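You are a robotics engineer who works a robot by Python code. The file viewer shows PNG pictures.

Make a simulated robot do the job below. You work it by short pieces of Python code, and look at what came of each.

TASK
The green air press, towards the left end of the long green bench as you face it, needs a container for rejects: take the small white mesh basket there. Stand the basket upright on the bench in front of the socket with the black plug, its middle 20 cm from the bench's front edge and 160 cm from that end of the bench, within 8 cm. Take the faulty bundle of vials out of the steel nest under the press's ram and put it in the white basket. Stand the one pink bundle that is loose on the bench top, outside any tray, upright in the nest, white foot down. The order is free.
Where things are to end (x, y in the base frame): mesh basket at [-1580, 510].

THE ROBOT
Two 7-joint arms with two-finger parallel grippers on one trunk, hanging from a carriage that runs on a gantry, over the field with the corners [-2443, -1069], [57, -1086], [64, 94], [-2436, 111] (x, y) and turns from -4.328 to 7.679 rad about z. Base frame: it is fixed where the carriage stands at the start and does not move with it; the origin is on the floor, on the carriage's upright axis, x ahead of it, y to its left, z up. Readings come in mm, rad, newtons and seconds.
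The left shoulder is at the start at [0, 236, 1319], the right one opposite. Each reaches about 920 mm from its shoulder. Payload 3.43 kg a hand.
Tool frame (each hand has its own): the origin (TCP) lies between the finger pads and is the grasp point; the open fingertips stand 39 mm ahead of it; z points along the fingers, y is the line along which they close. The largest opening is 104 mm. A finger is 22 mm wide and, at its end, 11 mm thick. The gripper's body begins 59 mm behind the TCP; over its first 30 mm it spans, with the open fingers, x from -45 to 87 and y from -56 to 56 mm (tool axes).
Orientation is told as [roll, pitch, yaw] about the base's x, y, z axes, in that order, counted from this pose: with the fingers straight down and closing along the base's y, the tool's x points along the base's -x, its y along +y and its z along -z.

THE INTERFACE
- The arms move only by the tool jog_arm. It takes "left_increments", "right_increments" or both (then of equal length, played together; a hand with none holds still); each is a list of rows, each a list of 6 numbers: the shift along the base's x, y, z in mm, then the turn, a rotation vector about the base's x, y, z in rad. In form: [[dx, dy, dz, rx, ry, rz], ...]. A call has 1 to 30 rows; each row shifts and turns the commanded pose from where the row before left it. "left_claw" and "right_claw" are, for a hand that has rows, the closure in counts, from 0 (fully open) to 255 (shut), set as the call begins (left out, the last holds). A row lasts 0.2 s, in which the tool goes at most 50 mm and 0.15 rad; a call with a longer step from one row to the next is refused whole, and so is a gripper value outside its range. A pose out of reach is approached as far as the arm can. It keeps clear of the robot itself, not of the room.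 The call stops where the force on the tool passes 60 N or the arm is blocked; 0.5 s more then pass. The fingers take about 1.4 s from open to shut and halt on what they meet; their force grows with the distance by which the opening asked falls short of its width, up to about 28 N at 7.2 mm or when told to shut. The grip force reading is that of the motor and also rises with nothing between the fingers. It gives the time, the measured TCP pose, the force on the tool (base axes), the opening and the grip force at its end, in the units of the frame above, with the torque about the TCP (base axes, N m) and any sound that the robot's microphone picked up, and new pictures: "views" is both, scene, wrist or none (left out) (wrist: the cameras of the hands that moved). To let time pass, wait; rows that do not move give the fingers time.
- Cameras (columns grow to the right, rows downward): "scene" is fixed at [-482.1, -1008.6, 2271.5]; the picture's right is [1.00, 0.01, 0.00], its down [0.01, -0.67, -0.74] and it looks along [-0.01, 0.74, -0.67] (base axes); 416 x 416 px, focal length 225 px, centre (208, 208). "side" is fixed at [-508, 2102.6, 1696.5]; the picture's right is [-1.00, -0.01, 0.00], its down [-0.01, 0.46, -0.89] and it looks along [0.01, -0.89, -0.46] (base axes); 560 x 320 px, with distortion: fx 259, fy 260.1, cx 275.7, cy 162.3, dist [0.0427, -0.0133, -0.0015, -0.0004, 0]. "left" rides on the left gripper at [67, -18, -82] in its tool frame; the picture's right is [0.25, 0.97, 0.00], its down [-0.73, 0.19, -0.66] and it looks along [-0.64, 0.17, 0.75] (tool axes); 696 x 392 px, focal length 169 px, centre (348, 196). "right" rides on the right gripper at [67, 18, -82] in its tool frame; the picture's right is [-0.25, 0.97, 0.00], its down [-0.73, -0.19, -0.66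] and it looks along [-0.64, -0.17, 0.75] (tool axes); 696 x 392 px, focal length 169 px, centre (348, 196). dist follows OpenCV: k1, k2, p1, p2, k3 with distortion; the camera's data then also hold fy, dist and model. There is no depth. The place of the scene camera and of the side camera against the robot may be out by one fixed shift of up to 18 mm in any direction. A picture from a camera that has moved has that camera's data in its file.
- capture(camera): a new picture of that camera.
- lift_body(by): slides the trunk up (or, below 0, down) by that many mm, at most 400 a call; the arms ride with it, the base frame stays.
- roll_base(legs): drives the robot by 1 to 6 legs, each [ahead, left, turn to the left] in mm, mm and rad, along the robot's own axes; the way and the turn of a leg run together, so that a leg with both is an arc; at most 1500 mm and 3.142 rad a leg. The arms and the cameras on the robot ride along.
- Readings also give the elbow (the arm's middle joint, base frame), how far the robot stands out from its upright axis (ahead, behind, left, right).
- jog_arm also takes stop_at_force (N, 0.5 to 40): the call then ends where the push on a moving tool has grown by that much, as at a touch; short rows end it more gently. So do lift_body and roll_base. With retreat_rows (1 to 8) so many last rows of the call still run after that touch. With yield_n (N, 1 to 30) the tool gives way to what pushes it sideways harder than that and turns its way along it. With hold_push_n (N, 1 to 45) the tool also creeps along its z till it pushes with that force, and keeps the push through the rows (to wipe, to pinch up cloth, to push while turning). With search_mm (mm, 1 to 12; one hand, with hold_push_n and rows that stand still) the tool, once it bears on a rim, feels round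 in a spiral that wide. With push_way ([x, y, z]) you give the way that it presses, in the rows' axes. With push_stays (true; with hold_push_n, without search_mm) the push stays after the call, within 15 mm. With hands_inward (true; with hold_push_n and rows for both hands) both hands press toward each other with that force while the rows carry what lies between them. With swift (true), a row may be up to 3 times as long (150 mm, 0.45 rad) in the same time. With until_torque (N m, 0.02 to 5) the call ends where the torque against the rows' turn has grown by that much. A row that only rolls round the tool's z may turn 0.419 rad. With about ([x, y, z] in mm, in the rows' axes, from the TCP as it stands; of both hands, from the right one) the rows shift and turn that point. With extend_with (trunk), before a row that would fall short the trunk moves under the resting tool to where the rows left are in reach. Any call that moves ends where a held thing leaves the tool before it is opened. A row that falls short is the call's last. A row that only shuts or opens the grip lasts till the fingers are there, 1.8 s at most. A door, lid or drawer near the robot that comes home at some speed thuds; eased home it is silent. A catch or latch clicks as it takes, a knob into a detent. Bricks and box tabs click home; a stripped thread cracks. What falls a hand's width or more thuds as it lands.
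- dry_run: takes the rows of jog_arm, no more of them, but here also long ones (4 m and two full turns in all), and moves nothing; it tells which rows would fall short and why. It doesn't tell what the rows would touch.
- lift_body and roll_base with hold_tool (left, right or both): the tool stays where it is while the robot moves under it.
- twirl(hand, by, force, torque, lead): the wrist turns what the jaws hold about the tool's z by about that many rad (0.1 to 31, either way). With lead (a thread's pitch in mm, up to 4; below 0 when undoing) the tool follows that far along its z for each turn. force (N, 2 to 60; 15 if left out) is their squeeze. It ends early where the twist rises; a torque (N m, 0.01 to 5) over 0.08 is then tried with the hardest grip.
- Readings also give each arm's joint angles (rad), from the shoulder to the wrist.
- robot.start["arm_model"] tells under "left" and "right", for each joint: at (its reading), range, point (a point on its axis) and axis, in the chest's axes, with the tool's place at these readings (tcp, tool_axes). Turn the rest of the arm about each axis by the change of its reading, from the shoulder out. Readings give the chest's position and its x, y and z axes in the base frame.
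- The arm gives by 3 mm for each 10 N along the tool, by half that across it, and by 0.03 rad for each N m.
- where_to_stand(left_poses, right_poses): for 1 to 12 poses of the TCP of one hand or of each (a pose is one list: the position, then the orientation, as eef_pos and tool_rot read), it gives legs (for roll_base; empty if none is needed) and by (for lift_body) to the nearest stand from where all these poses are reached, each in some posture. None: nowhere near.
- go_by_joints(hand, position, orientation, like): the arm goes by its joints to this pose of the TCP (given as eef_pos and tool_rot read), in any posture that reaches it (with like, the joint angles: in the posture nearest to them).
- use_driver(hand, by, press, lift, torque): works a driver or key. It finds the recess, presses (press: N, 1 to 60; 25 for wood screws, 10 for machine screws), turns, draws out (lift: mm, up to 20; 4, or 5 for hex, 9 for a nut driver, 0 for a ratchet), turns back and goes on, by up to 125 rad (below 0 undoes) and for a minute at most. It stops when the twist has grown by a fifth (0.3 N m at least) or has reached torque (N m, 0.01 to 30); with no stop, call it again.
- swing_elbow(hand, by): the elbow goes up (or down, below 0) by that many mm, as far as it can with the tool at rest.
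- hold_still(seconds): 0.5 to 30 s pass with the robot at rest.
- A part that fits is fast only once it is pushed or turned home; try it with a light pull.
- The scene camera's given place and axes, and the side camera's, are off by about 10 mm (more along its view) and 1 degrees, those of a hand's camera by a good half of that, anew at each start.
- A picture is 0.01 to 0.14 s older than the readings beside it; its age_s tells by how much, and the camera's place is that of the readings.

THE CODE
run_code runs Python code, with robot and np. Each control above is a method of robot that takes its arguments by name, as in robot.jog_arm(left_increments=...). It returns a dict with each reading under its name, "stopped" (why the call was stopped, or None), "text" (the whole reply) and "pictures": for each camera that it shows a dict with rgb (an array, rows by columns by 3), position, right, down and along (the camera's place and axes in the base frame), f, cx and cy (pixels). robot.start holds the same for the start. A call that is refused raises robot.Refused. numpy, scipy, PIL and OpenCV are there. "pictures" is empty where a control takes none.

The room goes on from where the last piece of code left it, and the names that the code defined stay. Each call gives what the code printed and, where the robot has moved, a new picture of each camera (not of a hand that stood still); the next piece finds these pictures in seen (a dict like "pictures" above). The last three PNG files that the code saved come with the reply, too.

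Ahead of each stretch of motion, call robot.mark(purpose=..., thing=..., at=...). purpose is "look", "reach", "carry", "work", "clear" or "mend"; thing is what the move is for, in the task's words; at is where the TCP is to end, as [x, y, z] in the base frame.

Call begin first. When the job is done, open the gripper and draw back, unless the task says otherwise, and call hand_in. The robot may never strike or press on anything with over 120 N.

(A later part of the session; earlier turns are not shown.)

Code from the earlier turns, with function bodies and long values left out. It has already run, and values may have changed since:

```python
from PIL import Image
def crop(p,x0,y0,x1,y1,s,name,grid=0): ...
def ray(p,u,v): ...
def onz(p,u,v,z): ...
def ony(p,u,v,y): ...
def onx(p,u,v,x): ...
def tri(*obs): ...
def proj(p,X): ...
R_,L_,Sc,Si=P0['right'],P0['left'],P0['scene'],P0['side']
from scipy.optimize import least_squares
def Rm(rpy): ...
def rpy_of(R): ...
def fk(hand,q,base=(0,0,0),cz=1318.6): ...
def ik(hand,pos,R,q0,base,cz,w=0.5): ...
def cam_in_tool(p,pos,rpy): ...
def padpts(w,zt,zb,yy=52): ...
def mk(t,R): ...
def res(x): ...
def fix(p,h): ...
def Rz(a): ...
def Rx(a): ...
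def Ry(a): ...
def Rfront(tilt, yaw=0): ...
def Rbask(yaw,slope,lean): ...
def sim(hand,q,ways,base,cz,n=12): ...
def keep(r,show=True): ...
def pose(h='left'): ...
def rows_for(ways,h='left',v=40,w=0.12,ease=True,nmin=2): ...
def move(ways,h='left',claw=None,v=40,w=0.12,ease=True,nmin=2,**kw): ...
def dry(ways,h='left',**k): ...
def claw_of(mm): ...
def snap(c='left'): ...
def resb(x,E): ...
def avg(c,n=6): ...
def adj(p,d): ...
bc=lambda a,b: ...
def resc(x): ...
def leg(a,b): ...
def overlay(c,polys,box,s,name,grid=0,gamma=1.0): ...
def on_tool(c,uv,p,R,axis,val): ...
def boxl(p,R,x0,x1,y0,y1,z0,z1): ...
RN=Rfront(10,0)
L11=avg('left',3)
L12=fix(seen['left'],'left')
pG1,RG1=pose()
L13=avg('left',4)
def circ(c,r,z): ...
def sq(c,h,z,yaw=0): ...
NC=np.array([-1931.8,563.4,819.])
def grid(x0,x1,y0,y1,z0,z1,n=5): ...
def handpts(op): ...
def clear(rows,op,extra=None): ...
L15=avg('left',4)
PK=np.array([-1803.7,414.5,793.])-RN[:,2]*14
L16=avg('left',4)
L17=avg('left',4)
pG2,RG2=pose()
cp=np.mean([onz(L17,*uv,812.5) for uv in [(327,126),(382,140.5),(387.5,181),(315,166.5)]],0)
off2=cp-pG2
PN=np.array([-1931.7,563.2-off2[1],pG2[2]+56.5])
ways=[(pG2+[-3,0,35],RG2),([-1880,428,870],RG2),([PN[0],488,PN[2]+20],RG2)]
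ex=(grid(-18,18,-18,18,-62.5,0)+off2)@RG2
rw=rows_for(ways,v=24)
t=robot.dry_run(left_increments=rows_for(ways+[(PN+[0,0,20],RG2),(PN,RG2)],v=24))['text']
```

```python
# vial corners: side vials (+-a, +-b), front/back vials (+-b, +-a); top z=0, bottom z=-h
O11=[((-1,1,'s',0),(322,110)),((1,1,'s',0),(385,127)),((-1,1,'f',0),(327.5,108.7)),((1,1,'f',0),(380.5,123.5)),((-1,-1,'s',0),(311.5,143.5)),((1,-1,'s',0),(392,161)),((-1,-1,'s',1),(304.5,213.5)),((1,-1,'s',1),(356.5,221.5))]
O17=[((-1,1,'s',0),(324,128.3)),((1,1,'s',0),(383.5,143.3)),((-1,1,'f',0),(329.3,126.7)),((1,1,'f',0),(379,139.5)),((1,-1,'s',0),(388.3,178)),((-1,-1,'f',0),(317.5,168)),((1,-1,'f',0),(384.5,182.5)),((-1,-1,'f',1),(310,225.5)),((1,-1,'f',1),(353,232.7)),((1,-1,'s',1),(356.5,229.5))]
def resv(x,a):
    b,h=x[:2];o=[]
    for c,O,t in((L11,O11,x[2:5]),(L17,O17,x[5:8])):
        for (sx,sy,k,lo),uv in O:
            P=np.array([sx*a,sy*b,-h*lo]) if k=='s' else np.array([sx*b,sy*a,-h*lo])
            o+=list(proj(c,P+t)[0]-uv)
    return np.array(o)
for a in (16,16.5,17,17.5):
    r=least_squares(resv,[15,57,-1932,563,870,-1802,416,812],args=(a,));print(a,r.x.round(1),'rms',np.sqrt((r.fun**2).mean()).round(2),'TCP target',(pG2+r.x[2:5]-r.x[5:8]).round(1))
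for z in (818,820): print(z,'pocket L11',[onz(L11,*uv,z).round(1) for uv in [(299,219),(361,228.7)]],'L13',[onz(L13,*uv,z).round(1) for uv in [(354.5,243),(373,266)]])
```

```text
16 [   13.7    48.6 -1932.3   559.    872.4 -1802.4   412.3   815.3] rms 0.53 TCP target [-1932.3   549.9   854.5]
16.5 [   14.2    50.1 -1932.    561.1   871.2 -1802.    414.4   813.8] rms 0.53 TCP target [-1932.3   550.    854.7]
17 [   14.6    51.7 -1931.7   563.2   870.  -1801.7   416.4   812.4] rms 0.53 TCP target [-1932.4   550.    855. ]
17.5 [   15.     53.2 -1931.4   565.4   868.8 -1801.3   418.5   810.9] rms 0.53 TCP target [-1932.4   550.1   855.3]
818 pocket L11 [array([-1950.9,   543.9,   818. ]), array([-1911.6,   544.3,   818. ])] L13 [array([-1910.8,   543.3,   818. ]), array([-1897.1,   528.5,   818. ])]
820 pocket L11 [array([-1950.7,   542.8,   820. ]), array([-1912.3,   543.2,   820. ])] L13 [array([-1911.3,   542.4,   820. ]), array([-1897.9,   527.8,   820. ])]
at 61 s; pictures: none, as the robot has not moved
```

```python
PN=np.array([-1932,549.5,855.])
r=move([(PN+[0,0,20],RG2)],v=5,ease=False,stop_at_force=5)
L19=avg('left',4);p,R=pose()
Tt=RG2.T@(np.array([-1801.7,416.4,750])-pG2);foot=p+R@Tt;print('foot',foot)
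overlay(L19,[(sq(foot,17.5,foot[2]),'red'),(sq(foot,19.5,819.5),'cyan')],(280,150,410,290),7,'a.png',10,0.7)
```

```text
stopped: None
  left_eef_pos [-1932.0, 549.4, 874.5]
  left_tool_rot [-0.003, 1.392, -1.571]
  left_wrist_force [-0.2, -0.6, 0.7]
  left_moment [0.0, 0.01, -0.02]
  left_opening 35.2
  left_grip_force 16.7
  left_joint angles [0.695, -0.539, 0.778, 1.511, 2.536, 0.468, 0.368]
  left_elbow [-2000.5, -32.2, 884.1]
  right_eef_pos [-1539.5, 52.0, 934.1]
  robot x, y, heading [-1853.5, -206.3, 0.692]
  chest position [-1849.0, -206.5, 1169.6]
  left joints allow a turn about the tool's z of [4.014, -2.618]
foot [-1931.257   562.599   827.1  ]
at 64 s; pictures: scene, left, side, a.png
```

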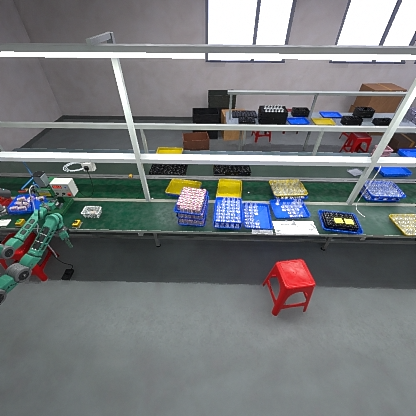

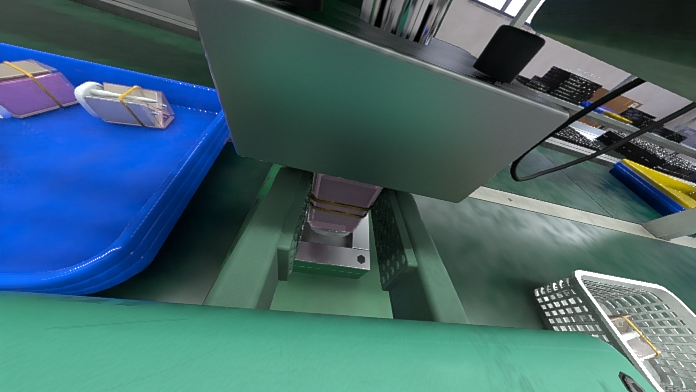

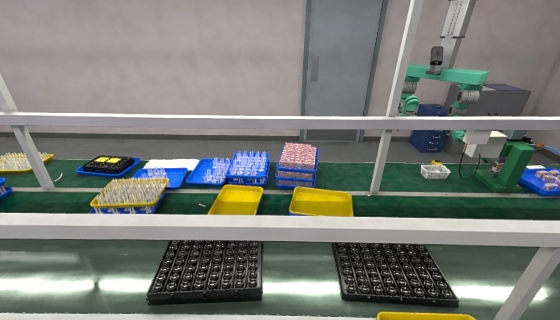

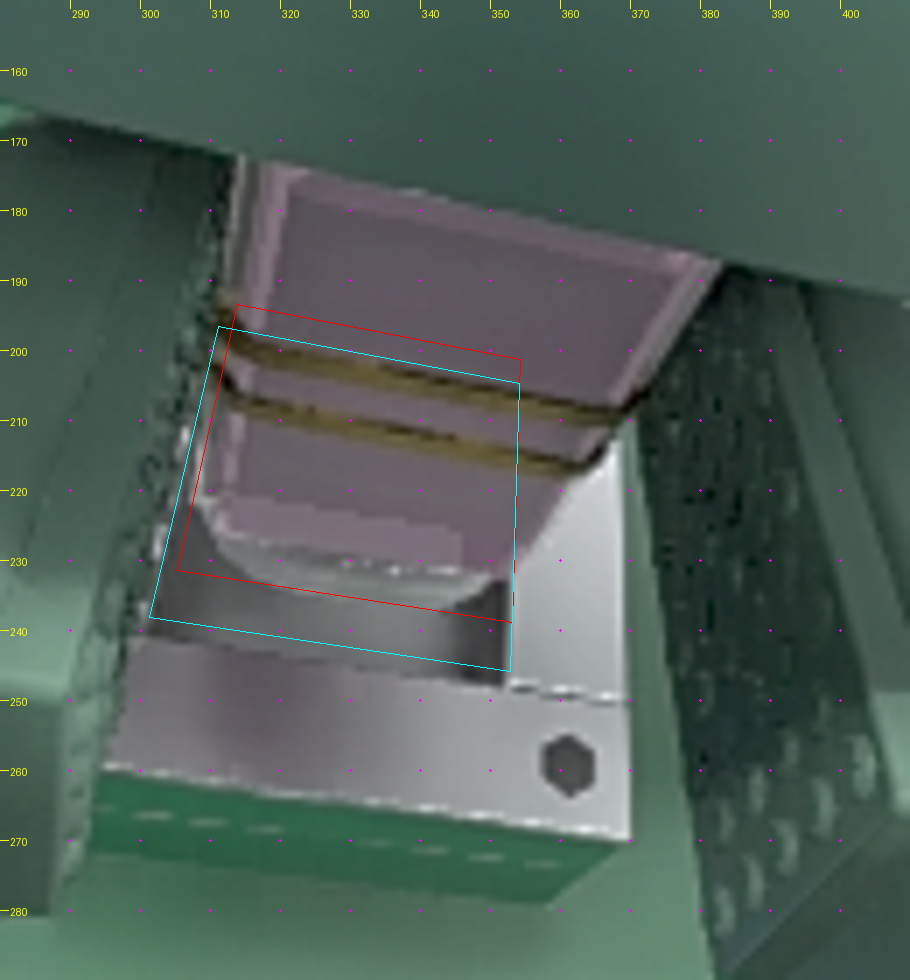

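```python
keep(robot.jog_arm(left_increments=[[-0.2,-1.3,-2,0,0,0]]+[[0,0,-3,0,0,0]]*5+[[0,0,-2,0,0,0]]*4,stop_at_force=4))
L20=avg('left',4);p,R=pose();foot=p+R@Tt;print('foot',foot)
overlay(L20,[(sq(foot,19.5,819.5),'cyan')],(280,120,410,280),6.5,'a.png',10,0.7)
```

```text
stopped: stopped in row 10 (left hand): the force on the tool changed by as much as was asked; the commanded pose now lies on the row's line, as far along as the tool got
  left_eef_pos [-1932.5, 548.6, 854.7]
  left_tool_rot [-0.003, 1.392, -1.571]
  left_wrist_force [0.4, -0.2, 0.4]
  left_moment [-0.02, -0.01, 0.01]
  left_opening 35.2
  left_grip_force 16.5
  left_joint angles [0.691, -0.522, 0.733, 1.496, 2.489, 0.424, 0.443]
  left_elbow [-2003.5, -35.4, 879.6]
  right_eef_pos [-1539.5, 52.1, 934.0]
  robot x, y, heading [-1853.5, -206.3, 0.692]
  chest position [-1849.0, -206.4, 1169.6]
  left joints allow a turn about the tool's z of [4.363, -2.618]
  stopped in row 10 (left hand) the force on the tool changed by as much as was asked; the commanded pose now lies on the row's line, as far along as the tool got
foot [-1931.757   561.799   807.3  ]
at 67 s; pictures: scene, left, side, a.png
```

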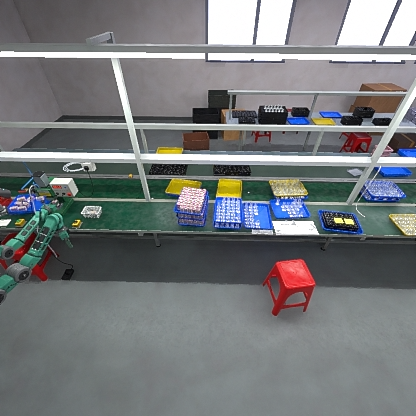

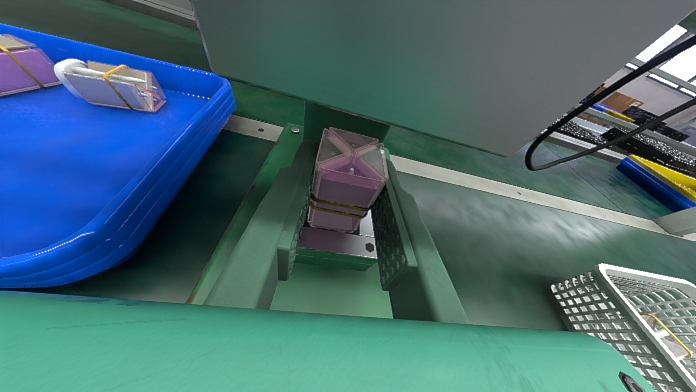

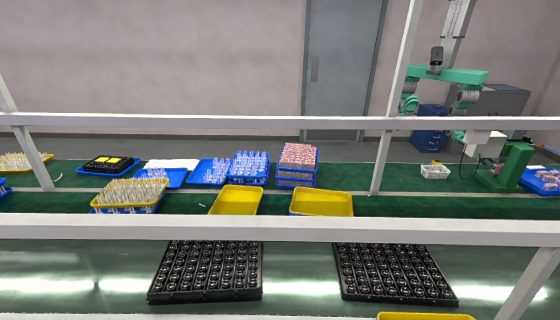

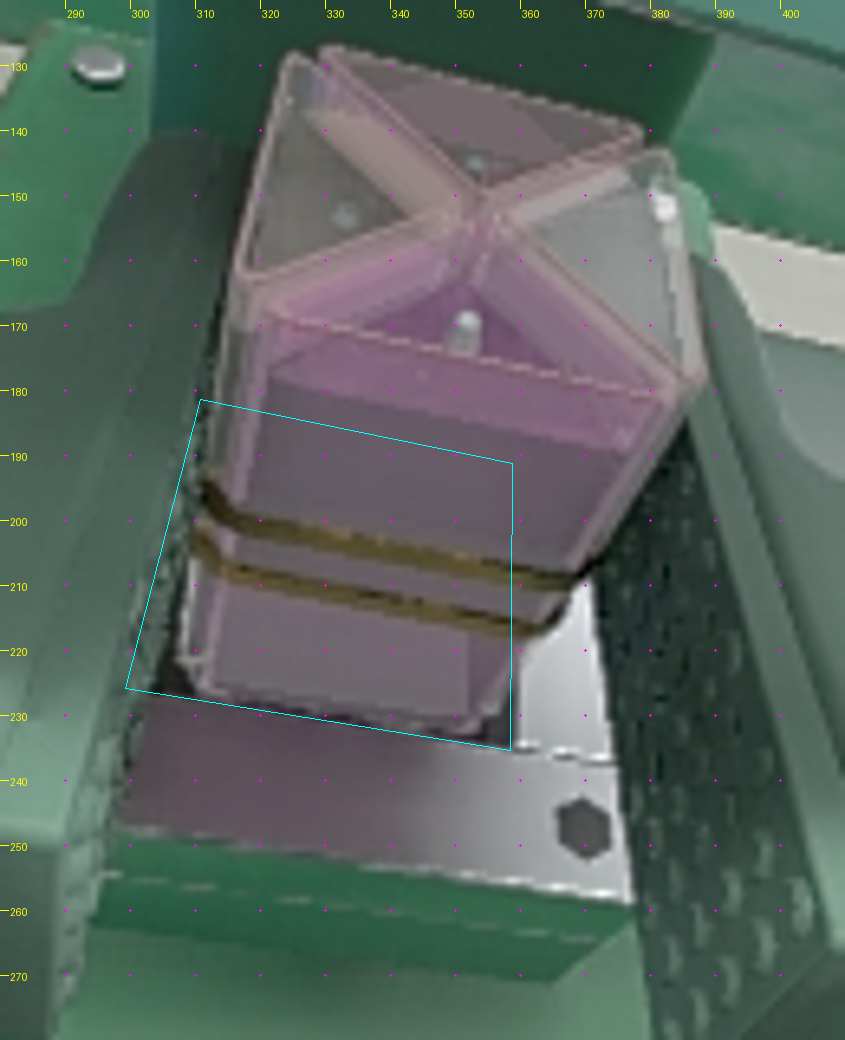

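```python
p,R=pose()
robot.mark(purpose='clear',thing='pink bundle',at=[-1895,375,895])
keep(robot.jog_arm(left_increments=[[0]*6],left_claw=claw_of(56)),False)
ways=[(p+[0,-65,5],R),([-1895,375,895],R)]
print(clear(rows_for(ways,v=26),56))
t=robot.dry_run(left_increments=rows_for(ways,v=26))['text'];print(t)
if 'every row is in reach' in t:
    move(ways,v=26)
    L21=avg('left',4)
    overlay(L21,[(sq([-1931.7,562.5],17,870),'cyan')],(260,60,380,200),7,'a.png',10,0.7)
    Sc9=avg('scene',4);crop(Sc9,0,160,130,250,9,'b.png')
    Si9=avg('side',4)
    Image.fromarray(np.vstack([Si['rgb'][135:225],Si9['rgb'][135:225]])).resize((1400,450),Image.BICUBIC).save('c.png')
```

```text
{'button': 140, 'pink': 51, 'basket': 209, 'bench': 71, 'ctrl': 43, 'head': 12, 'ram': 31, 'pbase': 27, 'nest': 19, 'hose': 24}
every row is in reach
stopped: None
  left_eef_pos [-1893.7, 373.7, 895.8]
  left_tool_rot [-0.003, 1.392, -1.569]
  left_wrist_force [-0.5, 0.0, -0.1]
  left_moment [-0.03, -0.06, 0.04]
  left_opening 56.3
  left_grip_force 0.0
  left_joint angles [0.363, -0.981, 0.576, 2.133, 1.95, 0.716, 0.829]
  left_elbow [-2082.1, -166.8, 912.4]
  right_eef_pos [-1539.4, 52.1, 934.1]
  robot x, y, heading [-1853.5, -206.3, 0.692]
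  chest position [-1850.6, -206.9, 1166.0]
  left joints allow a turn about the tool's z of [3.84, -2.269]
at 70 s; pictures: scene, left, side, a.png, b.png, c.png
```

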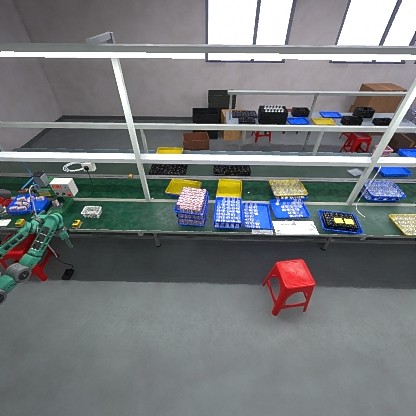

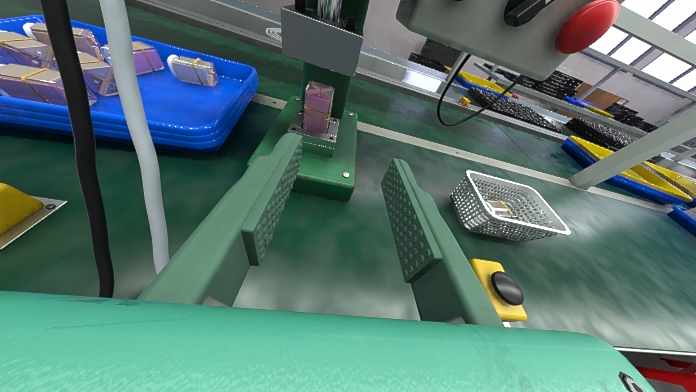

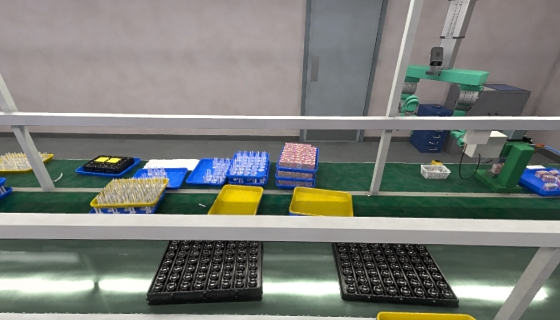

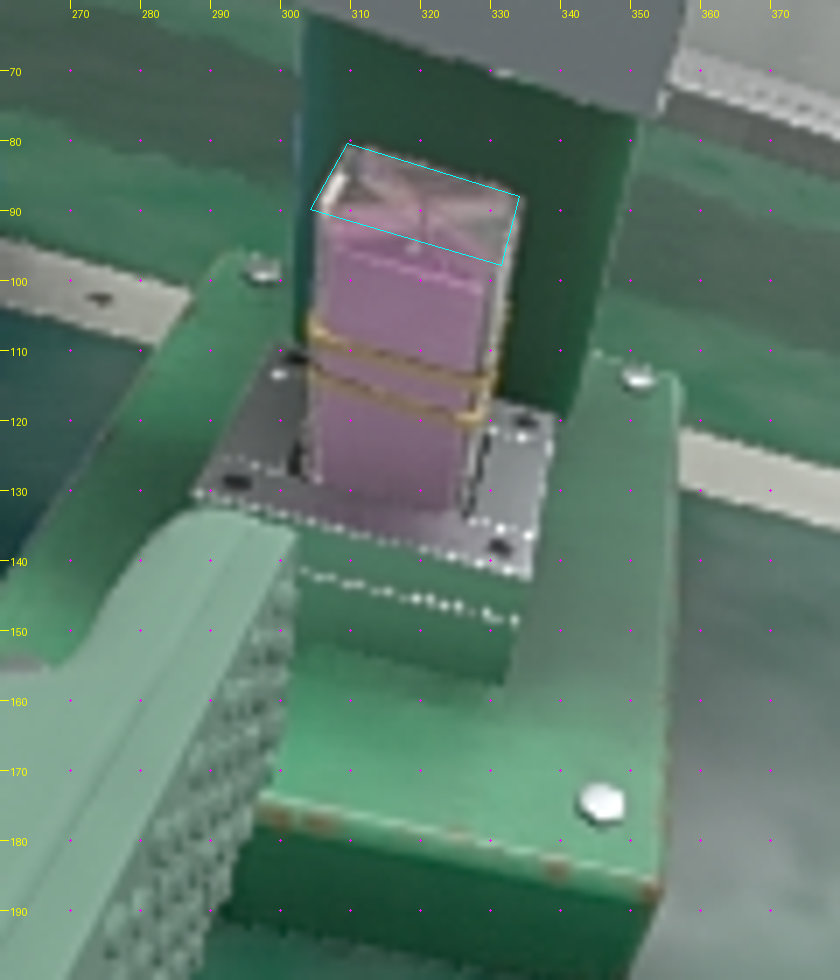

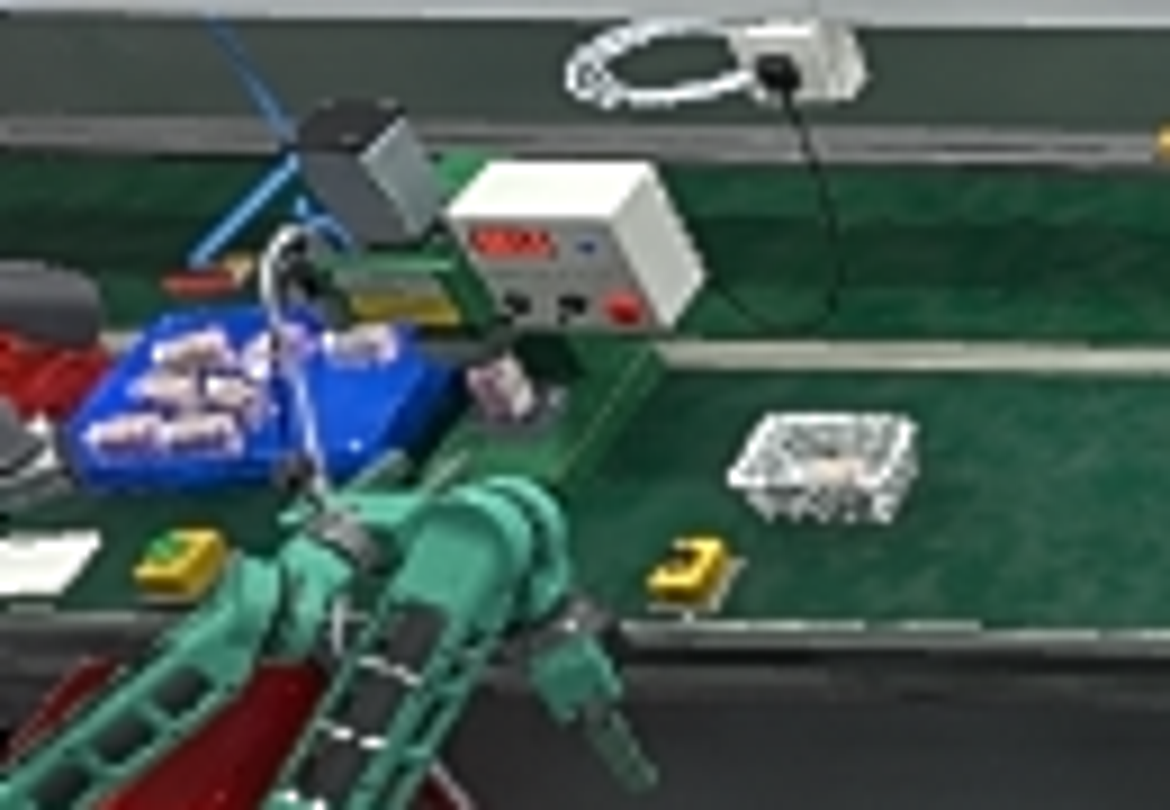

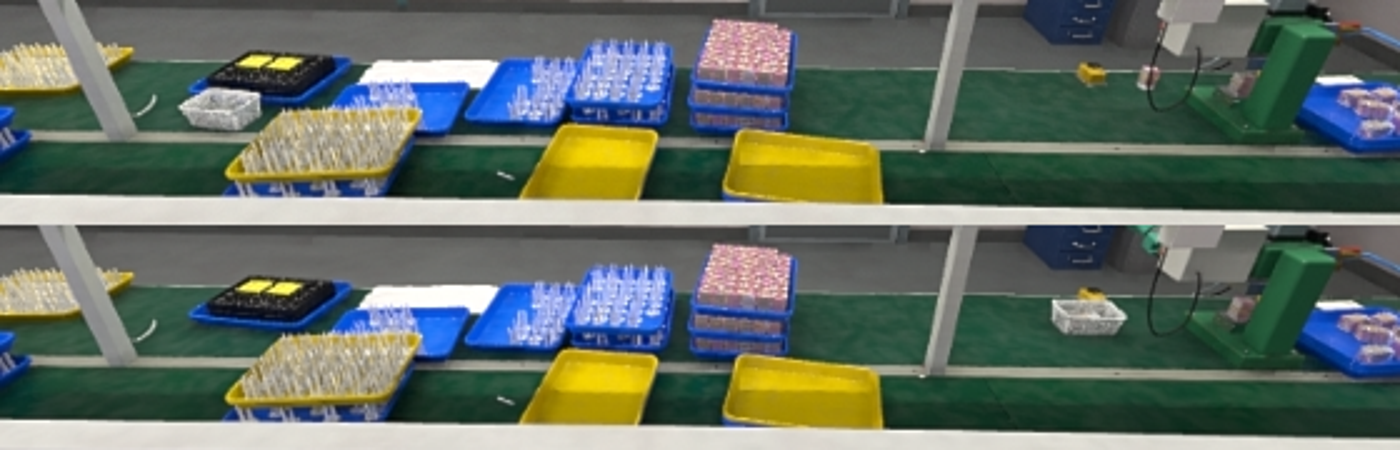

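Request:
hand_in()

```text
Handed in.
```

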